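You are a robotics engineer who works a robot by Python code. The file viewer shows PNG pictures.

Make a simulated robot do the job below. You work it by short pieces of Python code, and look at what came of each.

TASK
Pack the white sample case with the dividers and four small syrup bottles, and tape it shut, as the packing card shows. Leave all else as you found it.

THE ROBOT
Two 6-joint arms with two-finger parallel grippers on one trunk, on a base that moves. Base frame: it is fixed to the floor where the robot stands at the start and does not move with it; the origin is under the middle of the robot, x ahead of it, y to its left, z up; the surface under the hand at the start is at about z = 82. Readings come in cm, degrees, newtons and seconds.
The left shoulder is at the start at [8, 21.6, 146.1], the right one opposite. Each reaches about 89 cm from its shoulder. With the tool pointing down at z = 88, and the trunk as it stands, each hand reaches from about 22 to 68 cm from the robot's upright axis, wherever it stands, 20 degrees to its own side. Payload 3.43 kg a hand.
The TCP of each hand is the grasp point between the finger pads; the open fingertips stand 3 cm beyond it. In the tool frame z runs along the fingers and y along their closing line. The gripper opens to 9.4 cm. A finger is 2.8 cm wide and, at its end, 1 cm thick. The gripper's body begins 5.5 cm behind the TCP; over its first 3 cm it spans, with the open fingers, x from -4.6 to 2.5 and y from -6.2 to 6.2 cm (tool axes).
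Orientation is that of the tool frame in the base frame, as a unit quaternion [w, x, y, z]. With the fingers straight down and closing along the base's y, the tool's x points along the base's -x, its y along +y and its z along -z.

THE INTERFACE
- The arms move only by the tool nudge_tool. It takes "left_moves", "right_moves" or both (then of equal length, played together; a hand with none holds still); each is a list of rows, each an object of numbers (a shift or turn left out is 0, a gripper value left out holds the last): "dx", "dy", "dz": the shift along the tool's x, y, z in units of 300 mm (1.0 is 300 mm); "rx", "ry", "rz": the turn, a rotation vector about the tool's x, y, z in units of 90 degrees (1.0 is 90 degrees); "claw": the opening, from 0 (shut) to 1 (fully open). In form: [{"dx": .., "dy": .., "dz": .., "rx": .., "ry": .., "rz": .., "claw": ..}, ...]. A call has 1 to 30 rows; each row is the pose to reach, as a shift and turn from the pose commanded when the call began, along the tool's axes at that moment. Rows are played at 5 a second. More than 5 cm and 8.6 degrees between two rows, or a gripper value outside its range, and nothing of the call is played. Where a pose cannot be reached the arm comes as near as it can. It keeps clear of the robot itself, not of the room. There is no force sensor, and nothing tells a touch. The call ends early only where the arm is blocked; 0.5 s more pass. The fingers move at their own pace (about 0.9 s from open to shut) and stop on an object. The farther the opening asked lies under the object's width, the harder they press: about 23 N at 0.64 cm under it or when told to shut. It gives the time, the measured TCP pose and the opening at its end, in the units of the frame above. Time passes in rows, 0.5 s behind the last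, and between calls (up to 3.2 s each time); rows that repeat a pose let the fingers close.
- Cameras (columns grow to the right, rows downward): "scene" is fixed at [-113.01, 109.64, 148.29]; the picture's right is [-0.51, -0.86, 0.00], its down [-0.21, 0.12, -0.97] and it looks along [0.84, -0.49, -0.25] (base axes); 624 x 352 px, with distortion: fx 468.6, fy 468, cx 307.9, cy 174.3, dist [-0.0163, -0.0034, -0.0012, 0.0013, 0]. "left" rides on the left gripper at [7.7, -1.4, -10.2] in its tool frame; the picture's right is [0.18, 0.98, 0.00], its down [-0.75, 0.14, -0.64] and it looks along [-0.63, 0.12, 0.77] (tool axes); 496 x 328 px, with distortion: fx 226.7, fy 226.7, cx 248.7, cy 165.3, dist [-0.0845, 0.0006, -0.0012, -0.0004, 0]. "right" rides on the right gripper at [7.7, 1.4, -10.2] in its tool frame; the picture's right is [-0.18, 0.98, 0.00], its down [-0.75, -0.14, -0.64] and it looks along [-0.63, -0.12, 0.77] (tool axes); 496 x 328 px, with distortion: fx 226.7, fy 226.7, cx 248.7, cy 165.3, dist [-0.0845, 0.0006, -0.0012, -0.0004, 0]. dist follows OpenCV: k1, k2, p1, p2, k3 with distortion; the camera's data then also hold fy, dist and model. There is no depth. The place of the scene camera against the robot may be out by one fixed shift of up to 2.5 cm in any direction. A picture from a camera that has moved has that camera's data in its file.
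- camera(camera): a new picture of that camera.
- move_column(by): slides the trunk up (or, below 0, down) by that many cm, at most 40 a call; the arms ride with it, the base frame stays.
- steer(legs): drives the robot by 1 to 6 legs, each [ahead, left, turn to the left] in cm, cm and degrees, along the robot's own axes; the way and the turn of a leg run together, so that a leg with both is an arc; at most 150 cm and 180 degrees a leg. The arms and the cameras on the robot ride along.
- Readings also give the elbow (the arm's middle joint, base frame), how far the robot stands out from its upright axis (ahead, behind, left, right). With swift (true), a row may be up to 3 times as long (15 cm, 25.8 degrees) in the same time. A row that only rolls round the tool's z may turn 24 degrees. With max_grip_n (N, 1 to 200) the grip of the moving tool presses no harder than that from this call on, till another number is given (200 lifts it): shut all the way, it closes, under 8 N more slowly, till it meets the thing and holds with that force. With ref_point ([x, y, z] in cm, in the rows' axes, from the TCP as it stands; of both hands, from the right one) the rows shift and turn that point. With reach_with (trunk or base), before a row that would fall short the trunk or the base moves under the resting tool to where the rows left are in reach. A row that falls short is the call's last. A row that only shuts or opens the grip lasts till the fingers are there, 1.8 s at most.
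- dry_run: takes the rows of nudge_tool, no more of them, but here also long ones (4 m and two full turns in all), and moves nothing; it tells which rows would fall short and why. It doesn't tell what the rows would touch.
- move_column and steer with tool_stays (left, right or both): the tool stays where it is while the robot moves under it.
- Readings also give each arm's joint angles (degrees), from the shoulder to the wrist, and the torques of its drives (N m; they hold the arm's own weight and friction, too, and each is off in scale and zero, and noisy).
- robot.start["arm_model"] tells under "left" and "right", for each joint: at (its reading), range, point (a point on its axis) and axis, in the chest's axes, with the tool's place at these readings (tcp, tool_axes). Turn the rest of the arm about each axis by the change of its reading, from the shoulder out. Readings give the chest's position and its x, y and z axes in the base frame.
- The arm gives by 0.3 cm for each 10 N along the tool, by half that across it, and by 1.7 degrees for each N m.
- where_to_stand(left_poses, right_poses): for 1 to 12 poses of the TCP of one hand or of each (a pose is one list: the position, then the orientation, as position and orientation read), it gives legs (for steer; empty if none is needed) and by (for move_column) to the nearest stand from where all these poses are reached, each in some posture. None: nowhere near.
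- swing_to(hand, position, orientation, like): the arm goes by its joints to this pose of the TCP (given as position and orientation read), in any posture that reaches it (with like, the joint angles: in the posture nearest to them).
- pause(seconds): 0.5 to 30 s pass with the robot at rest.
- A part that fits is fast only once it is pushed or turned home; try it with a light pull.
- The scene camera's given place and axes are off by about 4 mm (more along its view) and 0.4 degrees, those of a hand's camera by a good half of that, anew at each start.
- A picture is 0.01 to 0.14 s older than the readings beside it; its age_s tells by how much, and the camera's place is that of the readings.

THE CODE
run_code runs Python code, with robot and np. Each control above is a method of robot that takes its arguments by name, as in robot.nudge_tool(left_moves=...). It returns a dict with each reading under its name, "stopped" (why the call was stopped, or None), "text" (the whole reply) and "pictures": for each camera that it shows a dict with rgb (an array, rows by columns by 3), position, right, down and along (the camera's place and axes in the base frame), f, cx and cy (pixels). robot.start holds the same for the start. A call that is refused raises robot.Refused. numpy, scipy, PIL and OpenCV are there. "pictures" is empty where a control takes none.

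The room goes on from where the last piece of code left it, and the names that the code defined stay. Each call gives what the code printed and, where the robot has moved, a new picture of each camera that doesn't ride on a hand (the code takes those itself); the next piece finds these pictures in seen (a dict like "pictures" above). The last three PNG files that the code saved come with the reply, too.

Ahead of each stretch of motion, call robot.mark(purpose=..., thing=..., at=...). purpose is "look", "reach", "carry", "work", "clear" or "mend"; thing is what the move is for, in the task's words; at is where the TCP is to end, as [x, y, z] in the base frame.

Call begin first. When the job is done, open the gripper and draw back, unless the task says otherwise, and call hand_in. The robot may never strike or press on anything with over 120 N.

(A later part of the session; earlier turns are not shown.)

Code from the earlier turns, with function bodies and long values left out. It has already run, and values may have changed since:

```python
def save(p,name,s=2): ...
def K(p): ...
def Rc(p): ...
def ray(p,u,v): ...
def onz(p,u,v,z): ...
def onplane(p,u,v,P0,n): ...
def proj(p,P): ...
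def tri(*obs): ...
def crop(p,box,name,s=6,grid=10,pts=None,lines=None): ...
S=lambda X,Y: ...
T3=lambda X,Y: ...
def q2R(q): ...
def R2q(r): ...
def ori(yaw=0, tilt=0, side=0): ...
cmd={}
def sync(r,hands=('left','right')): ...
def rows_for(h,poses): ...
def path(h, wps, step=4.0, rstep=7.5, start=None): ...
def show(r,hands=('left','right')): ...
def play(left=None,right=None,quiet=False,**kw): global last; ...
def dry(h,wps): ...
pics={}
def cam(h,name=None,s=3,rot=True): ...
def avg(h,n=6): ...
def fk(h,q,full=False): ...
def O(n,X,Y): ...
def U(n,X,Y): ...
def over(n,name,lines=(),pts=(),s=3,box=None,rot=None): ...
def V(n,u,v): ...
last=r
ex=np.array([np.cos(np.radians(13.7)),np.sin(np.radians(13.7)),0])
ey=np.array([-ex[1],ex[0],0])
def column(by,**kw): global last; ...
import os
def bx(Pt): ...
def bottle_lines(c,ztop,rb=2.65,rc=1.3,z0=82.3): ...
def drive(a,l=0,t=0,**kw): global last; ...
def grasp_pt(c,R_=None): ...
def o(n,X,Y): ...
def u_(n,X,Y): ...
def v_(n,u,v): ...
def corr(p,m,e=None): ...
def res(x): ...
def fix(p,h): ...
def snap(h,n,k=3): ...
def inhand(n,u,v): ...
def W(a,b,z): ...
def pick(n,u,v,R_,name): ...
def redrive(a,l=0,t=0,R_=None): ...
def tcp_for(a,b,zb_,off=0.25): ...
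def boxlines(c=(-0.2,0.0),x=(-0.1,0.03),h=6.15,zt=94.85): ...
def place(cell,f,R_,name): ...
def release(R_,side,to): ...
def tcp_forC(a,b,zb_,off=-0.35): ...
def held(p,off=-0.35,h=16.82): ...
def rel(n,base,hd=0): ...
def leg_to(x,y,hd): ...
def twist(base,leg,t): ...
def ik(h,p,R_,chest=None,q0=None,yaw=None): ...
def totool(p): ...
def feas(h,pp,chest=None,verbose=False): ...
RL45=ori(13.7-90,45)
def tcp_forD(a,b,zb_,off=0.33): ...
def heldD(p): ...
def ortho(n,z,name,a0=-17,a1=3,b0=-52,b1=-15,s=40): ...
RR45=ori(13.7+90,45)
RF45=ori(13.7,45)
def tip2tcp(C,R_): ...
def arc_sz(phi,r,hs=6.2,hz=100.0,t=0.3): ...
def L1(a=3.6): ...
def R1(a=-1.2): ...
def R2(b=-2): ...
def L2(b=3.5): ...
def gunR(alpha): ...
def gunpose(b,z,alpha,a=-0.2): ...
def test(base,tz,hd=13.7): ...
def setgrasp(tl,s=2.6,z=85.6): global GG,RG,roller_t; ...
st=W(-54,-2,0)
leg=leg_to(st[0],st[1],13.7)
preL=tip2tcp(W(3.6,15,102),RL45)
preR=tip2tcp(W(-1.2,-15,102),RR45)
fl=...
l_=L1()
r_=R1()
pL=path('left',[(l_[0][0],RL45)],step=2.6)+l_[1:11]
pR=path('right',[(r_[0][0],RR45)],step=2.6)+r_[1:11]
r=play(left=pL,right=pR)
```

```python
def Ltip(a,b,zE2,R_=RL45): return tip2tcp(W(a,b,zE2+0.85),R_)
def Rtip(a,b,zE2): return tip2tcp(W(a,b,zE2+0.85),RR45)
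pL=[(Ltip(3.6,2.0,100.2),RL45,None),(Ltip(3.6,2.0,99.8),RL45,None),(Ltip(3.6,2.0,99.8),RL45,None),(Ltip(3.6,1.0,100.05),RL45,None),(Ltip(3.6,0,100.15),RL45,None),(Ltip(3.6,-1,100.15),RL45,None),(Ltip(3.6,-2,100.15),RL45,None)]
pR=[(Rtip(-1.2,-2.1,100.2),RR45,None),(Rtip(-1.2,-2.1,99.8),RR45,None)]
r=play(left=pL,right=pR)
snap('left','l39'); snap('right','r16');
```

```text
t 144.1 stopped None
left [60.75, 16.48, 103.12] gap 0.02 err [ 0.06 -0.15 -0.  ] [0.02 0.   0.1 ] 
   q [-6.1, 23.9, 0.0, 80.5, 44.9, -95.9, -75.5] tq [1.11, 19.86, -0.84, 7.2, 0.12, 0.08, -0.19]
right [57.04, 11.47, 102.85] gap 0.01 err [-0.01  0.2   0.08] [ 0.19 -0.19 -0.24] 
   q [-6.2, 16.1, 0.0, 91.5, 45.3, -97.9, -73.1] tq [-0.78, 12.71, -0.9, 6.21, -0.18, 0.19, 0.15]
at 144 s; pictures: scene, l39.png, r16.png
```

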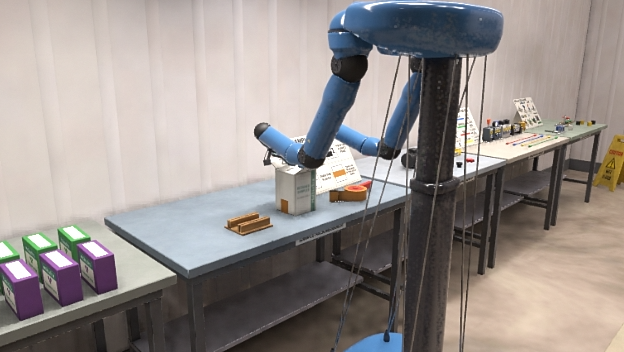

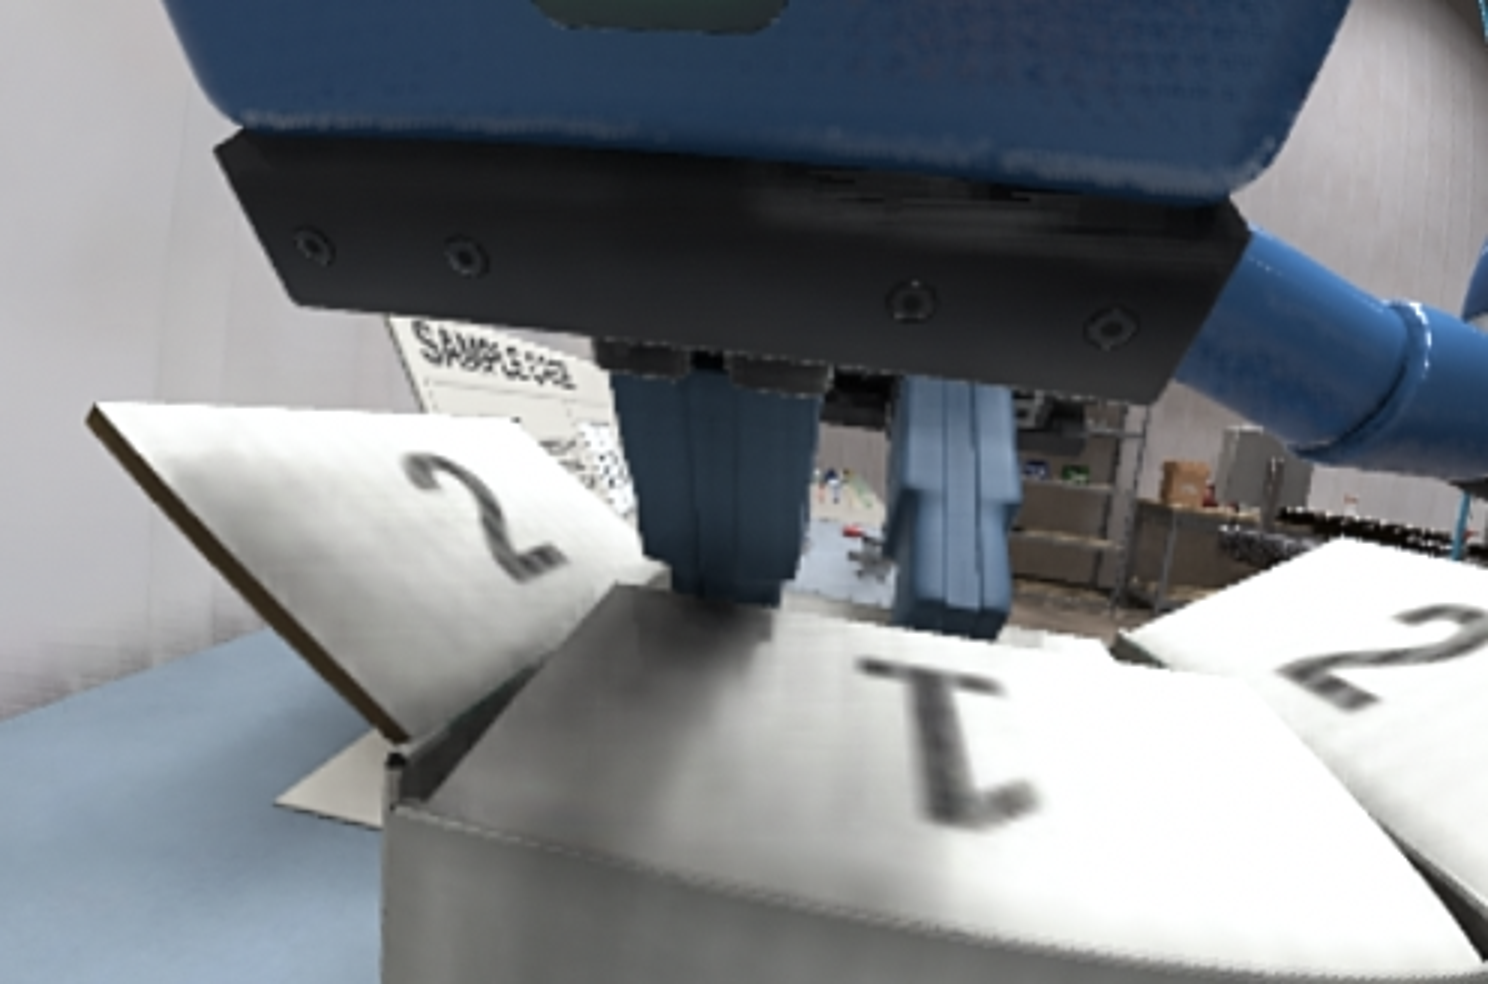

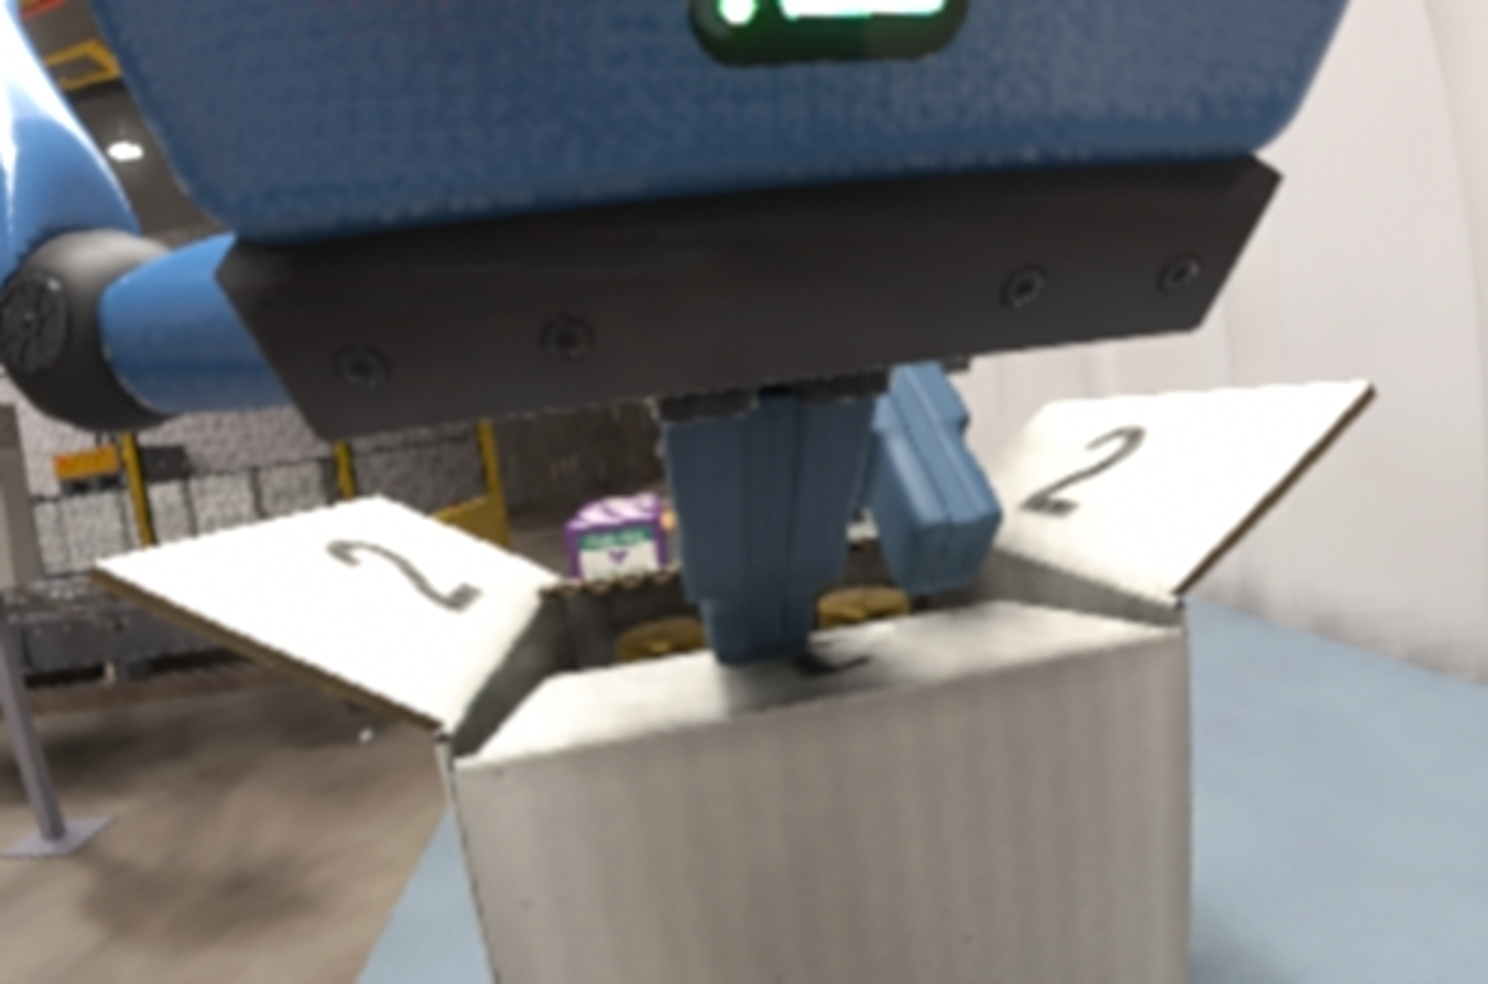

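```python
r2_=R2(-2.0)
robot.mark(purpose='reach',thing='near flap 2',at=r2_[0][0].tolist())
Ra=ori(13.7+75,45); Rm=ori(13.7+25,45)
pR=path('right',[(tip2tcp(W(-1.8,-4.5,104.5),ori(13.7+88,45)),ori(13.7+88,45)),(tip2tcp(W(-5,-7,106.5),Ra),Ra),(tip2tcp(W(-14.5,-4,106.3),Rm),Rm),(tip2tcp(W(-15.2,-2,102),RF45),RF45)],step=3,rstep=8.3)
feas('right',pR)
r=play(right=pR)
snap('left','l40'); snap('right','r17');
```

```text
right 15 rows; max err 0.0 at 0 max dq [ 8.52  4.77  0.    8.44 11.34  4.92 13.71] 
  min [ -56.33  -19.12    0.     95.13  -36.13 -103.83  -71.1 ] 
  max [ -0.63  15.91   0.   140.35  46.5  -76.8   49.5 ]
t 147.5 stopped None
right [40.58, 9.82, 104.0] gap 0.01 err [-0.29  0.21 -0.12] [ 0.06 -0.12 -0.01] 
   q [-57.2, -13.3, 0.0, 127.7, -36.7, -86.5, 50.1] tq [-0.78, 4.7, -0.77, 7.86, -0.98, 0.75, 0.12]
at 147 s; pictures: scene, l40.png, r17.png
```

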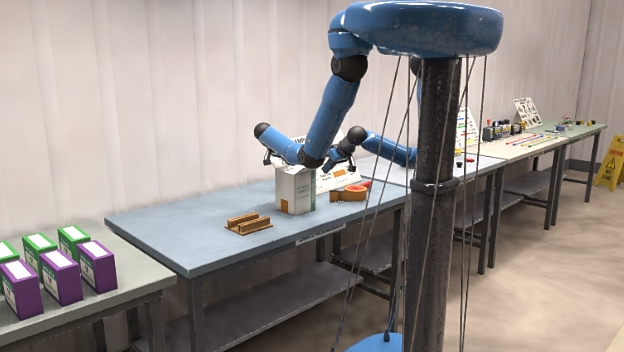

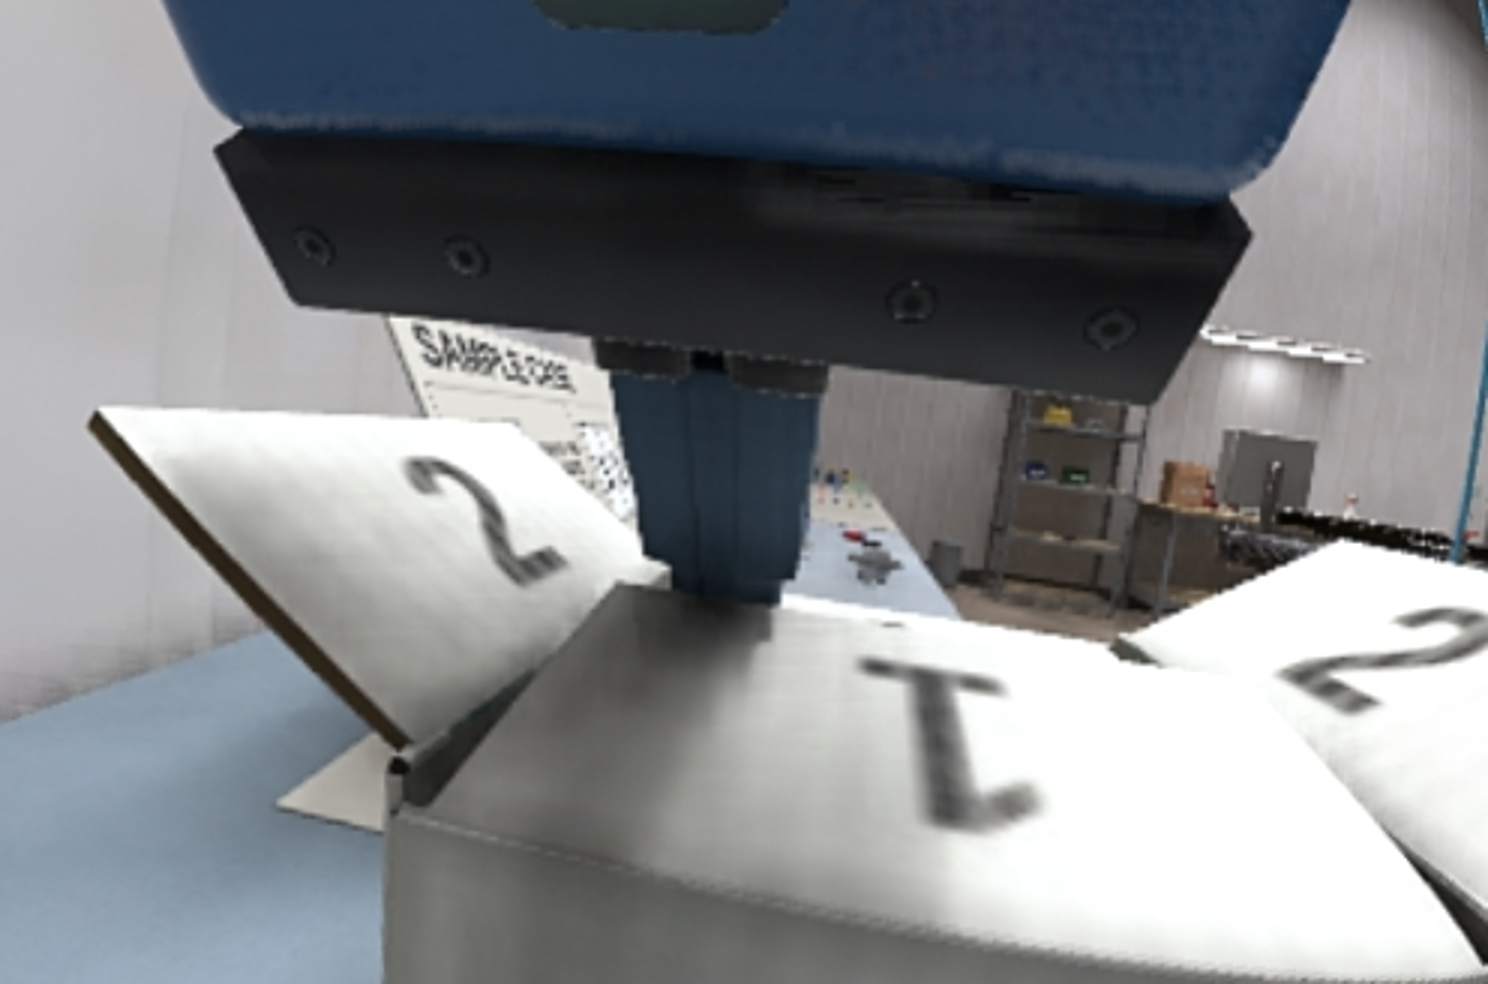

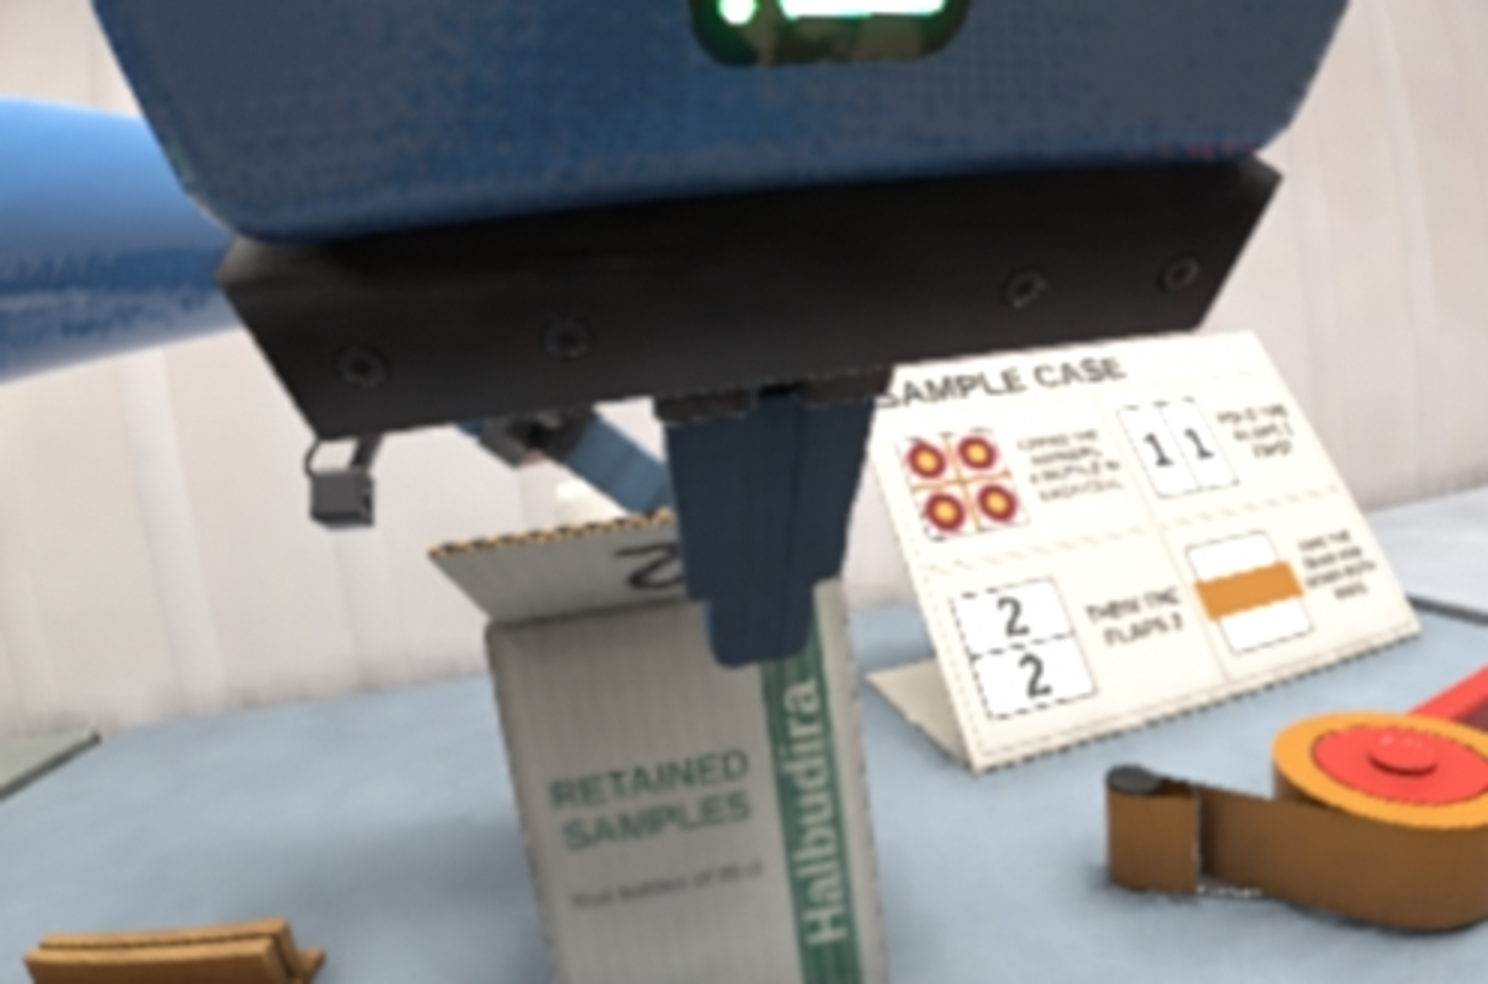

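```python
robot.mark(purpose='work',thing='near flap 2',at=r2_[-1][0].tolist())
def Ftip(a,b,zE2): return tip2tcp(W(a,b,zE2+0.85),RF45)
pR=path('right',[(r2_[0][0],RF45)],step=2.6)+r2_[1:11]+[(Ftip(-1.8,-2,100.85),RF45,None)]
feas('right',pR)
r=play(right=pR)
snap('left','l41'); snap('right','r18');
```

```text
right 13 rows; max err 0.0 at 0 max dq [4.61 1.84 0.   3.08 2.26 3.35 2.67] 
  min [-52.59 -11.66   0.   112.53 -34.44 -85.26  34.78] 
  max [-37.73   1.21   0.   124.69 -26.37 -76.88  47.43]
t 150.6 stopped None
right [53.75, 12.99, 103.8] gap 0.01 err [-0.13  0.2  -0.02] [-0.15 -0.14 -0.09] 
   q [-38.2, 1.2, 0.0, 112.8, -26.8, -77.2, 35.3] tq [-0.25, 8.56, -0.72, 7.0, -0.79, 0.75, 0.12]
at 151 s; pictures: scene, l41.png, r18.png
```

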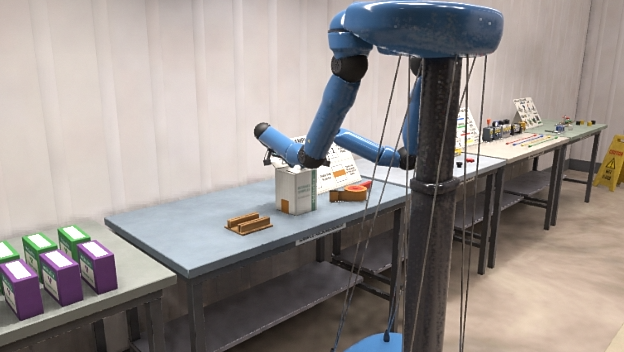

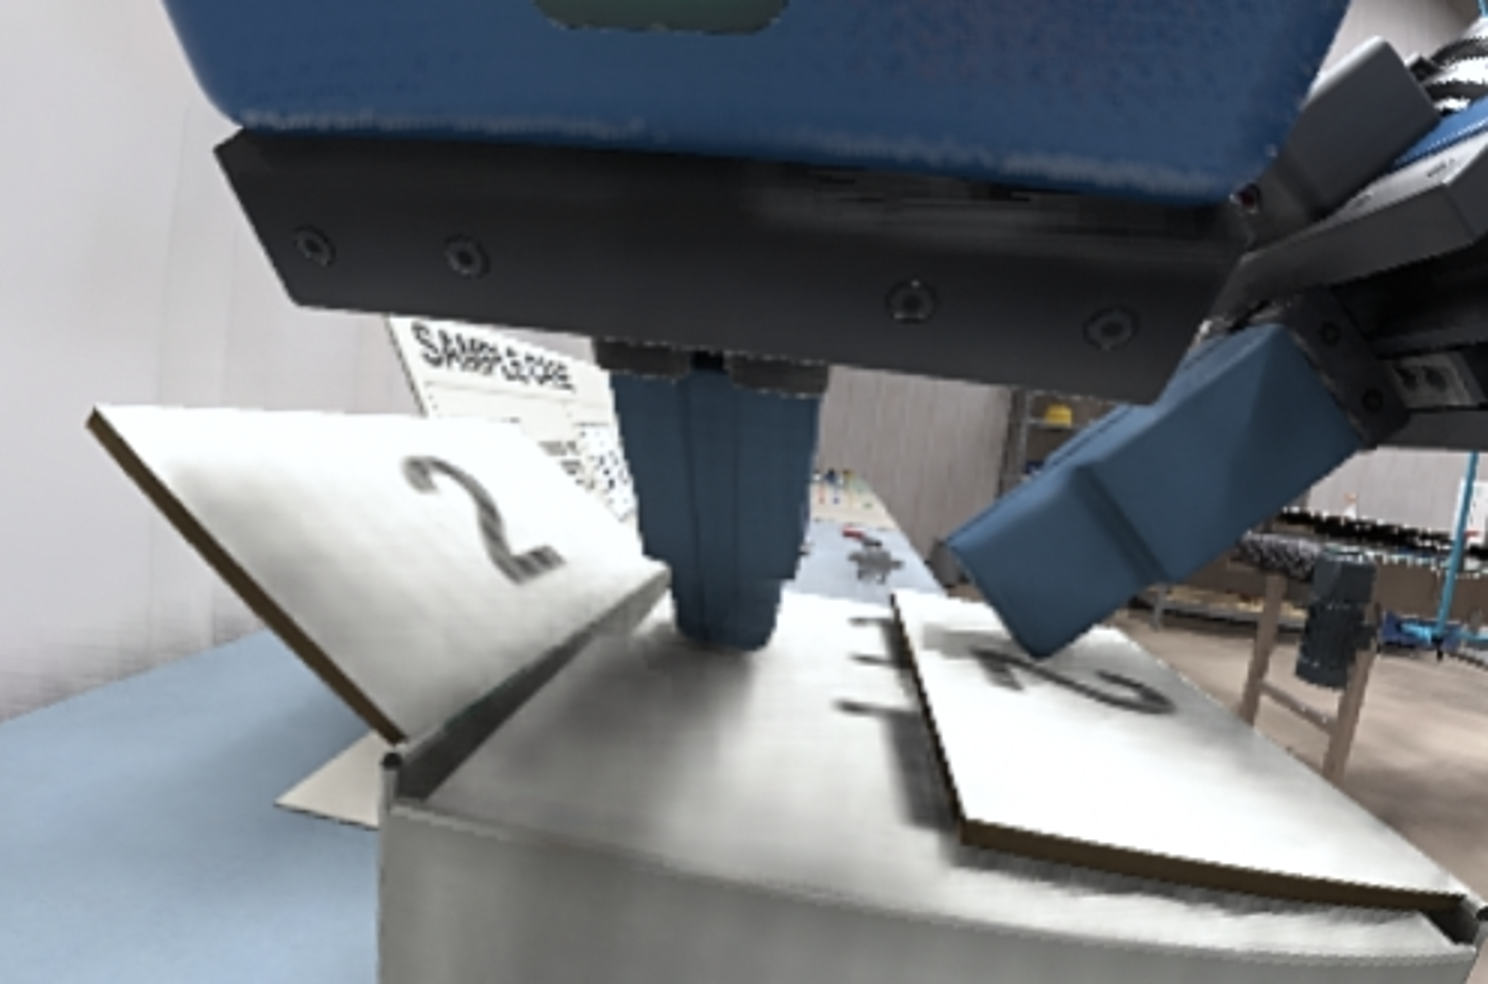

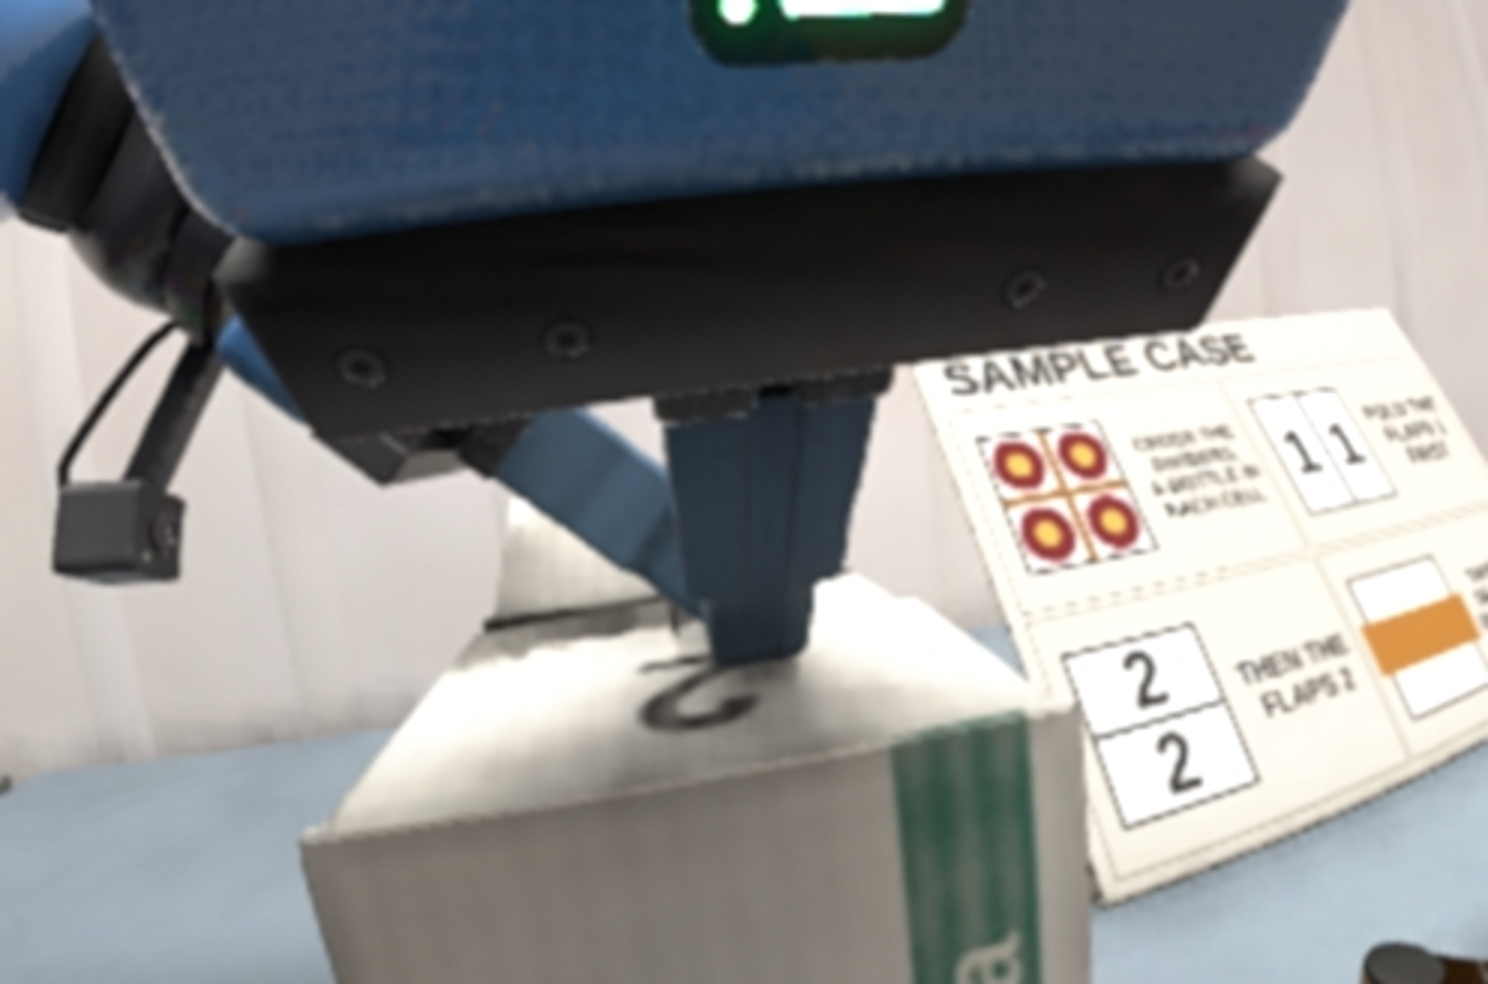

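```python
def LC(a,b,z): return tip2tcp(W(a,b,z),RL45)
robot.mark(purpose='reach',thing='far flap 2',at=LC(12.3,3.5,98.2).tolist())
pL=path('left',[(LC(3.6,0.5,103),RL45),(LC(4.2,8.5,103),RL45),(LC(9,9.3,100.5),RL45),(LC(12.3,7.5,98.5),RL45),(LC(12.3,3.5,98.2),RL45)],step=3)
pR=[(Ftip(-1.8,-2,100.6),RF45,None)]
feas('left',pL)
r=play(left=pL,right=pR)
snap('left','l42')
robot.mark(purpose='work',thing='far flap 2',at=LC(1.8,3.3,101.6).tolist())
pL=path('left',[(LC(a,3.4,z),RL45) for a,z in ((10.7,100.8),(8.3,102.8),(5.8,103.9),(3.8,103.5),(2.4,102.5),(1.9,101.75))],step=1.7)
feas('left',pL)
r=play(left=pL)
snap('left','l43'); snap('right','r19');
```

```text
left 11 rows; max err 0.0 at 0 max dq [ 3.07  4.59  0.   10.05  0.87  4.62  4.08] 
  min [  -4.4    24.36    0.     43.98   44.84 -105.92  -95.62] 
  max [  6.43  42.38   0.    82.86  46.98 -87.54 -75.51]
t 153.2 stopped None
left [67.89, 23.89, 100.14] gap 0.02 err [ 0.05 -0.14 -0.18] [ 0.04 -0.14  0.17] 
   q [0.3, 41.6, 0.0, 44.7, 45.0, -87.6, -92.7] tq [1.17, 24.75, -0.84, 8.04, 0.3, -0.31, -0.12]
right [53.98, 12.95, 103.8] gap 0.01 err [0.1  0.16 0.23] [ 0.05 -0.38  0.1 ] 
   q [-38.1, 1.1, 0.0, 112.6, -26.7, -76.7, 35.4] tq [-0.44, 7.96, -0.79, 6.15, -0.7, 0.4, 0.12]
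left 11 rows; max err 0.0 at 0 max dq [0.1  2.54 0.   6.55 0.33 3.16 2.89] 
  min [   0.36   21.28    0.     51.25   45.01 -102.95  -89.81] 
  max [  0.43  39.41   0.    85.62  46.52 -90.76 -77.28]
t 155.9 stopped None
left [57.77, 21.34, 103.9] gap 0.02 err [ 0.01 -0.13  0.03] [-0.14 -0.2   0.09] 
   q [0.2, 20.8, 0.0, 86.7, 46.4, -102.2, -77.6] tq [0.69, 16.88, -0.76, 6.21, 0.01, -0.53, -0.19]
at 156 s; pictures: scene, l42.png, l43.png, r19.png
```

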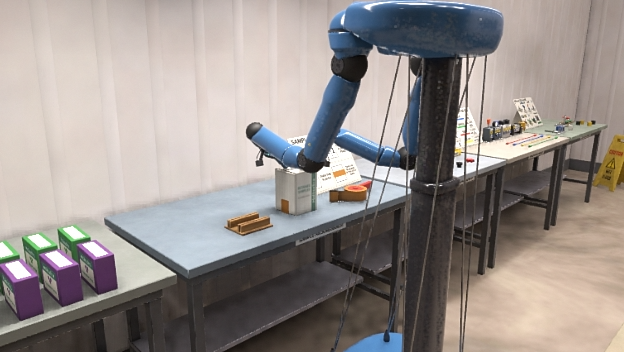

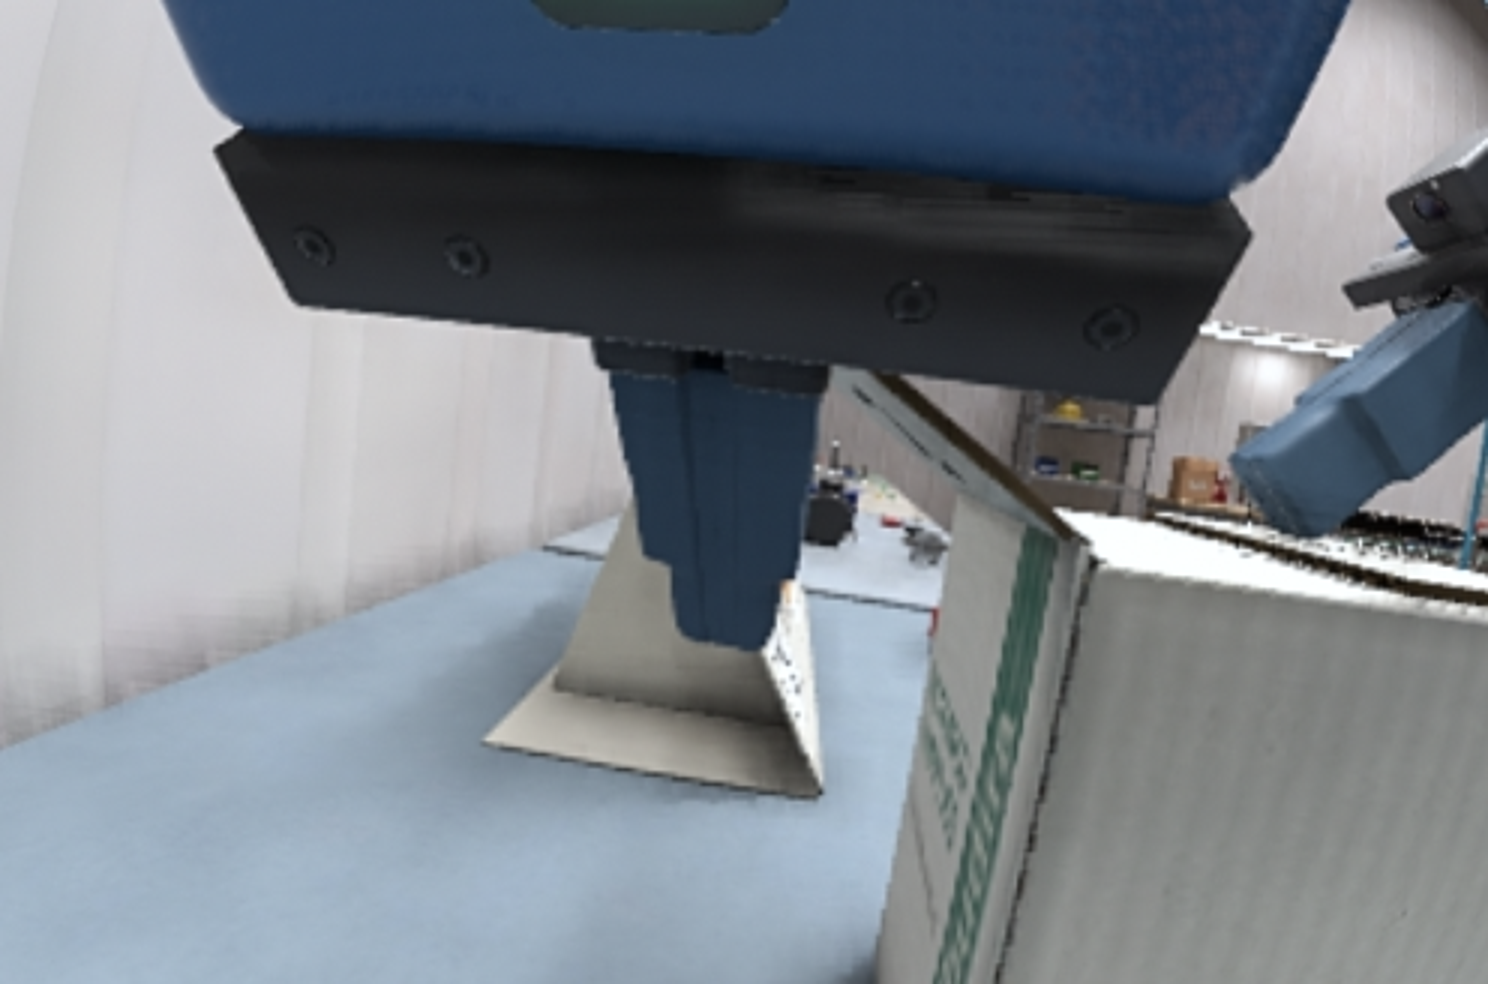

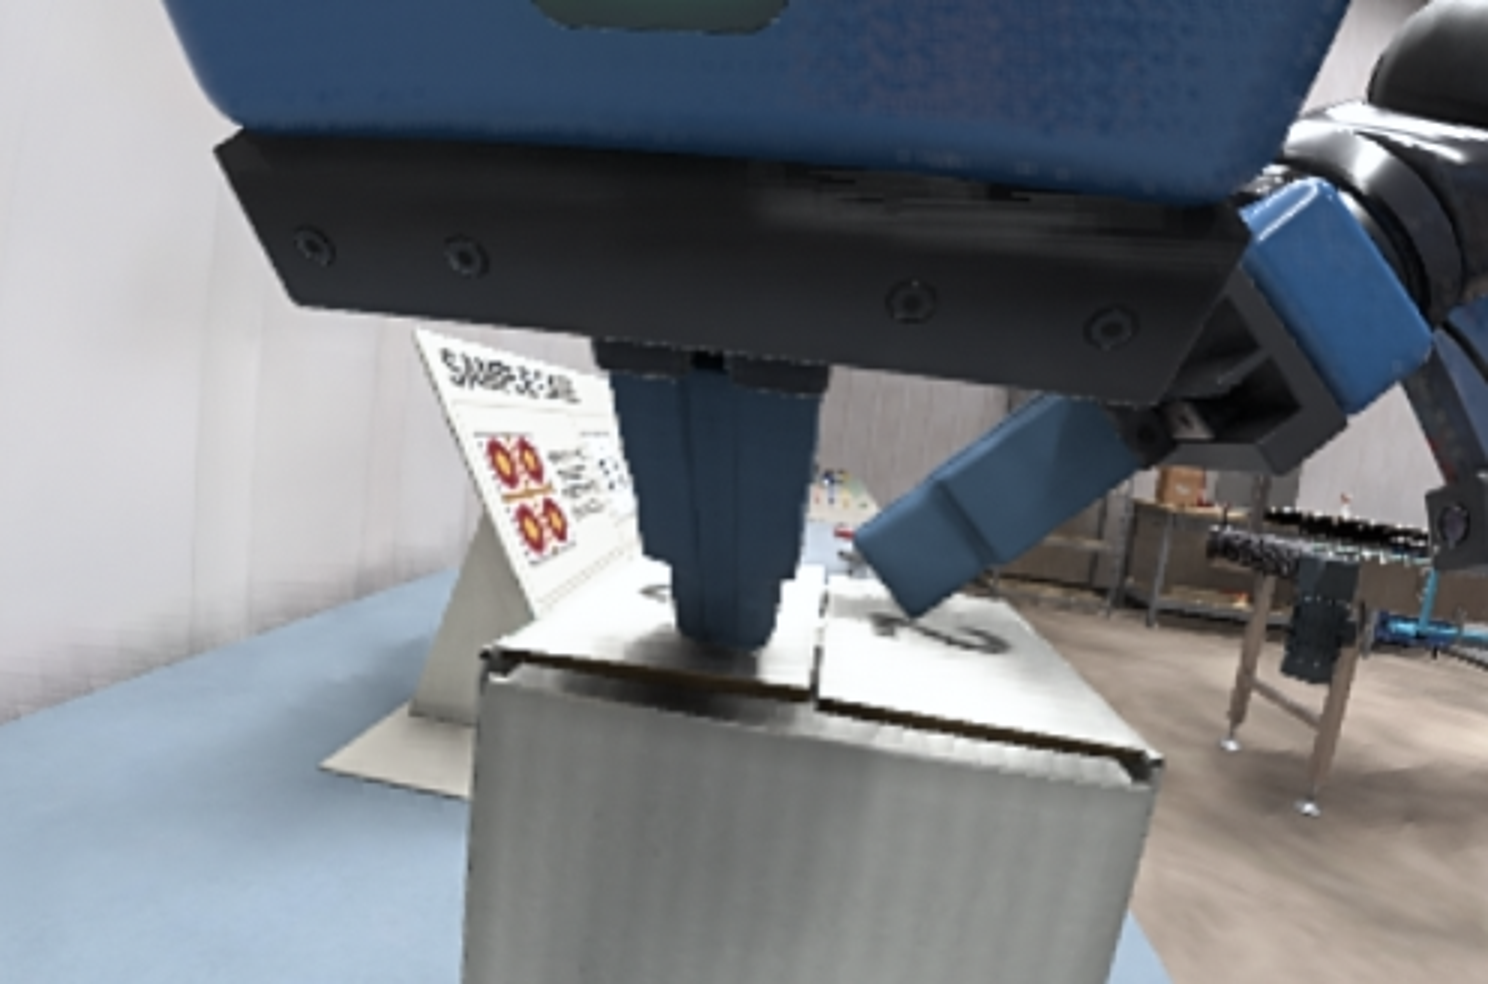

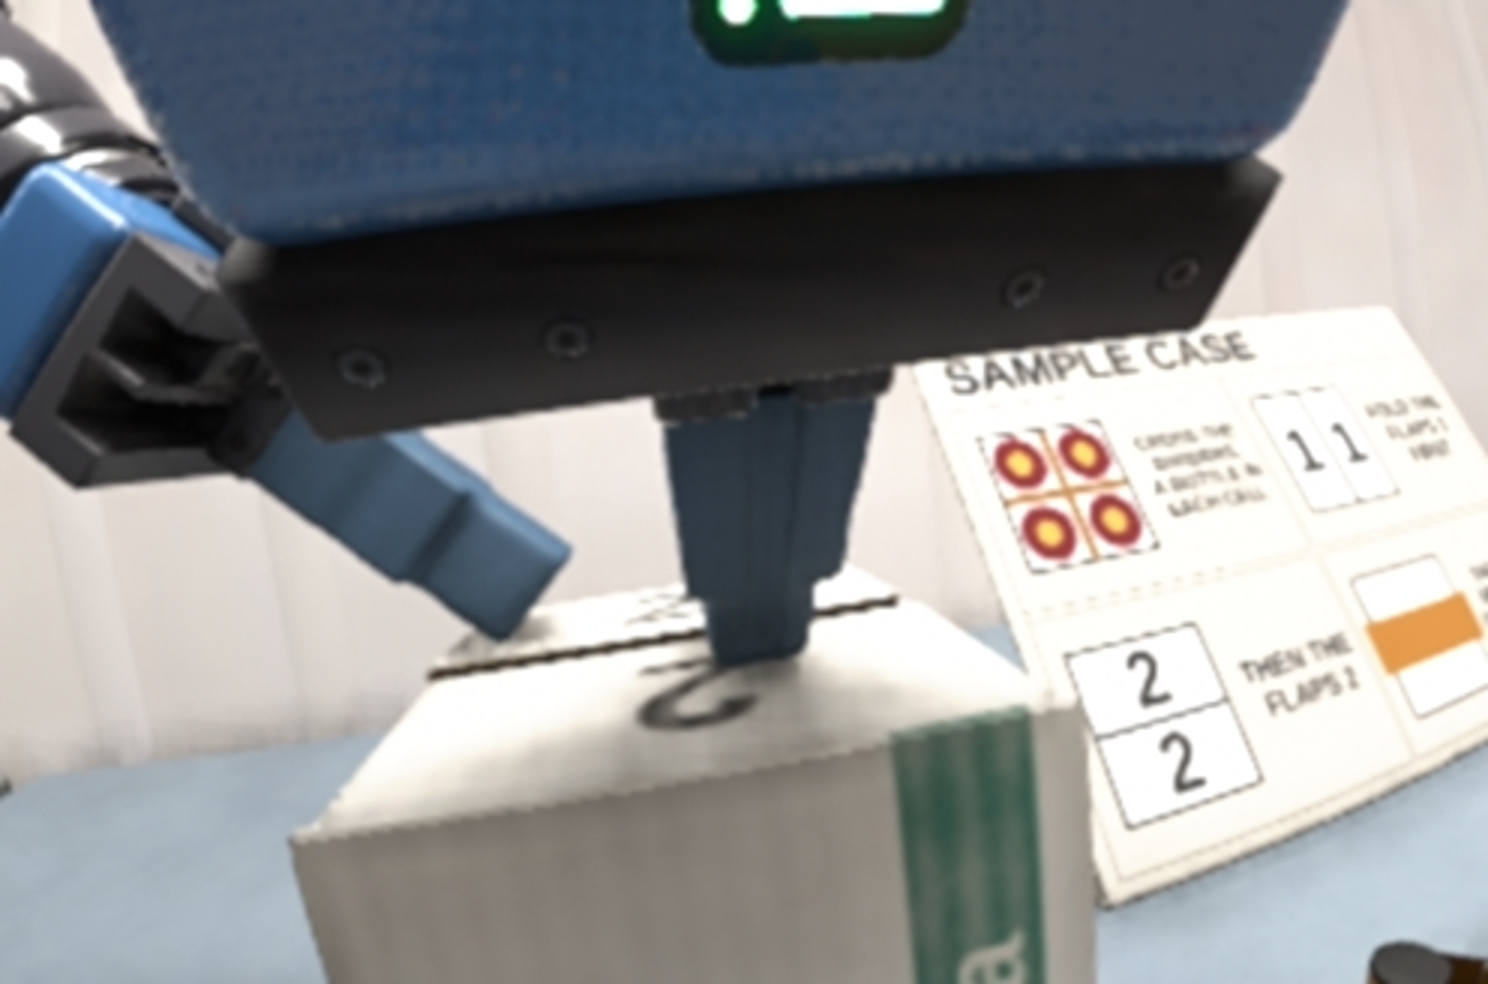

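```python
over('l43','a.png',box=(145,180,400,328),s=6); over('r19','b.png',box=(85,170,380,328),s=5)
for nm,X_,Y_ in (('farL edge',470,800),('farL edge',463,980),('nearL edge',1152,810),('nearL edge',1110,980),('seam',815,695),('nearflap top',820,697),('farflap top',810,685),('rim',800,728)):
    print(nm,bx(onplane(*O('l43',X_,Y_),W(0,6.4 if 'edge' in nm or nm=='rim' else 5.85,0),ey)))
for nm,X_,Y_ in (('nearL',295,860),('nearL',324,980),('nearR',1086,730),('nearR',1094,890),('top',700,772)):
    print(nm,bx(onplane(*O('r19',X_,Y_),W(-6.85,0,0),ex)))
print(bx(tri(O('l43',1160,765),O('r19',292,840))[0]),bx(tri(O('l43',818,697),O('r19',430,680))[0]),bx(tri(O('l43',826,578),O('r19',898,603))[0]))
```

```text
farL edge [ 6.16  6.4  97.71]
farL edge [ 6.13  6.4  93.52]
nearL edge [-6.19  6.4  99.93]
nearL edge [-6.24  6.4  96.48]
seam [ -0.13   5.85 100.86]
nearflap top [ -0.22   5.85 100.84]
farflap top [ -0.01   5.85 101.04]
rim [  0.06   6.4  100.43]
nearL [ -6.85   5.72 100.34]
nearL [-6.85  5.82 98.29]
nearR [ -6.85  -6.56 100.06]
nearR [-6.85 -6.57 97.1 ]
top [ -6.85  -0.33 100.7 ]
[ -6.48   5.87 100.51] [ -0.21   5.69 100.74] [ -0.26  -5.83 100.64]
at 156 s; pictures: a.png, b.png
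```

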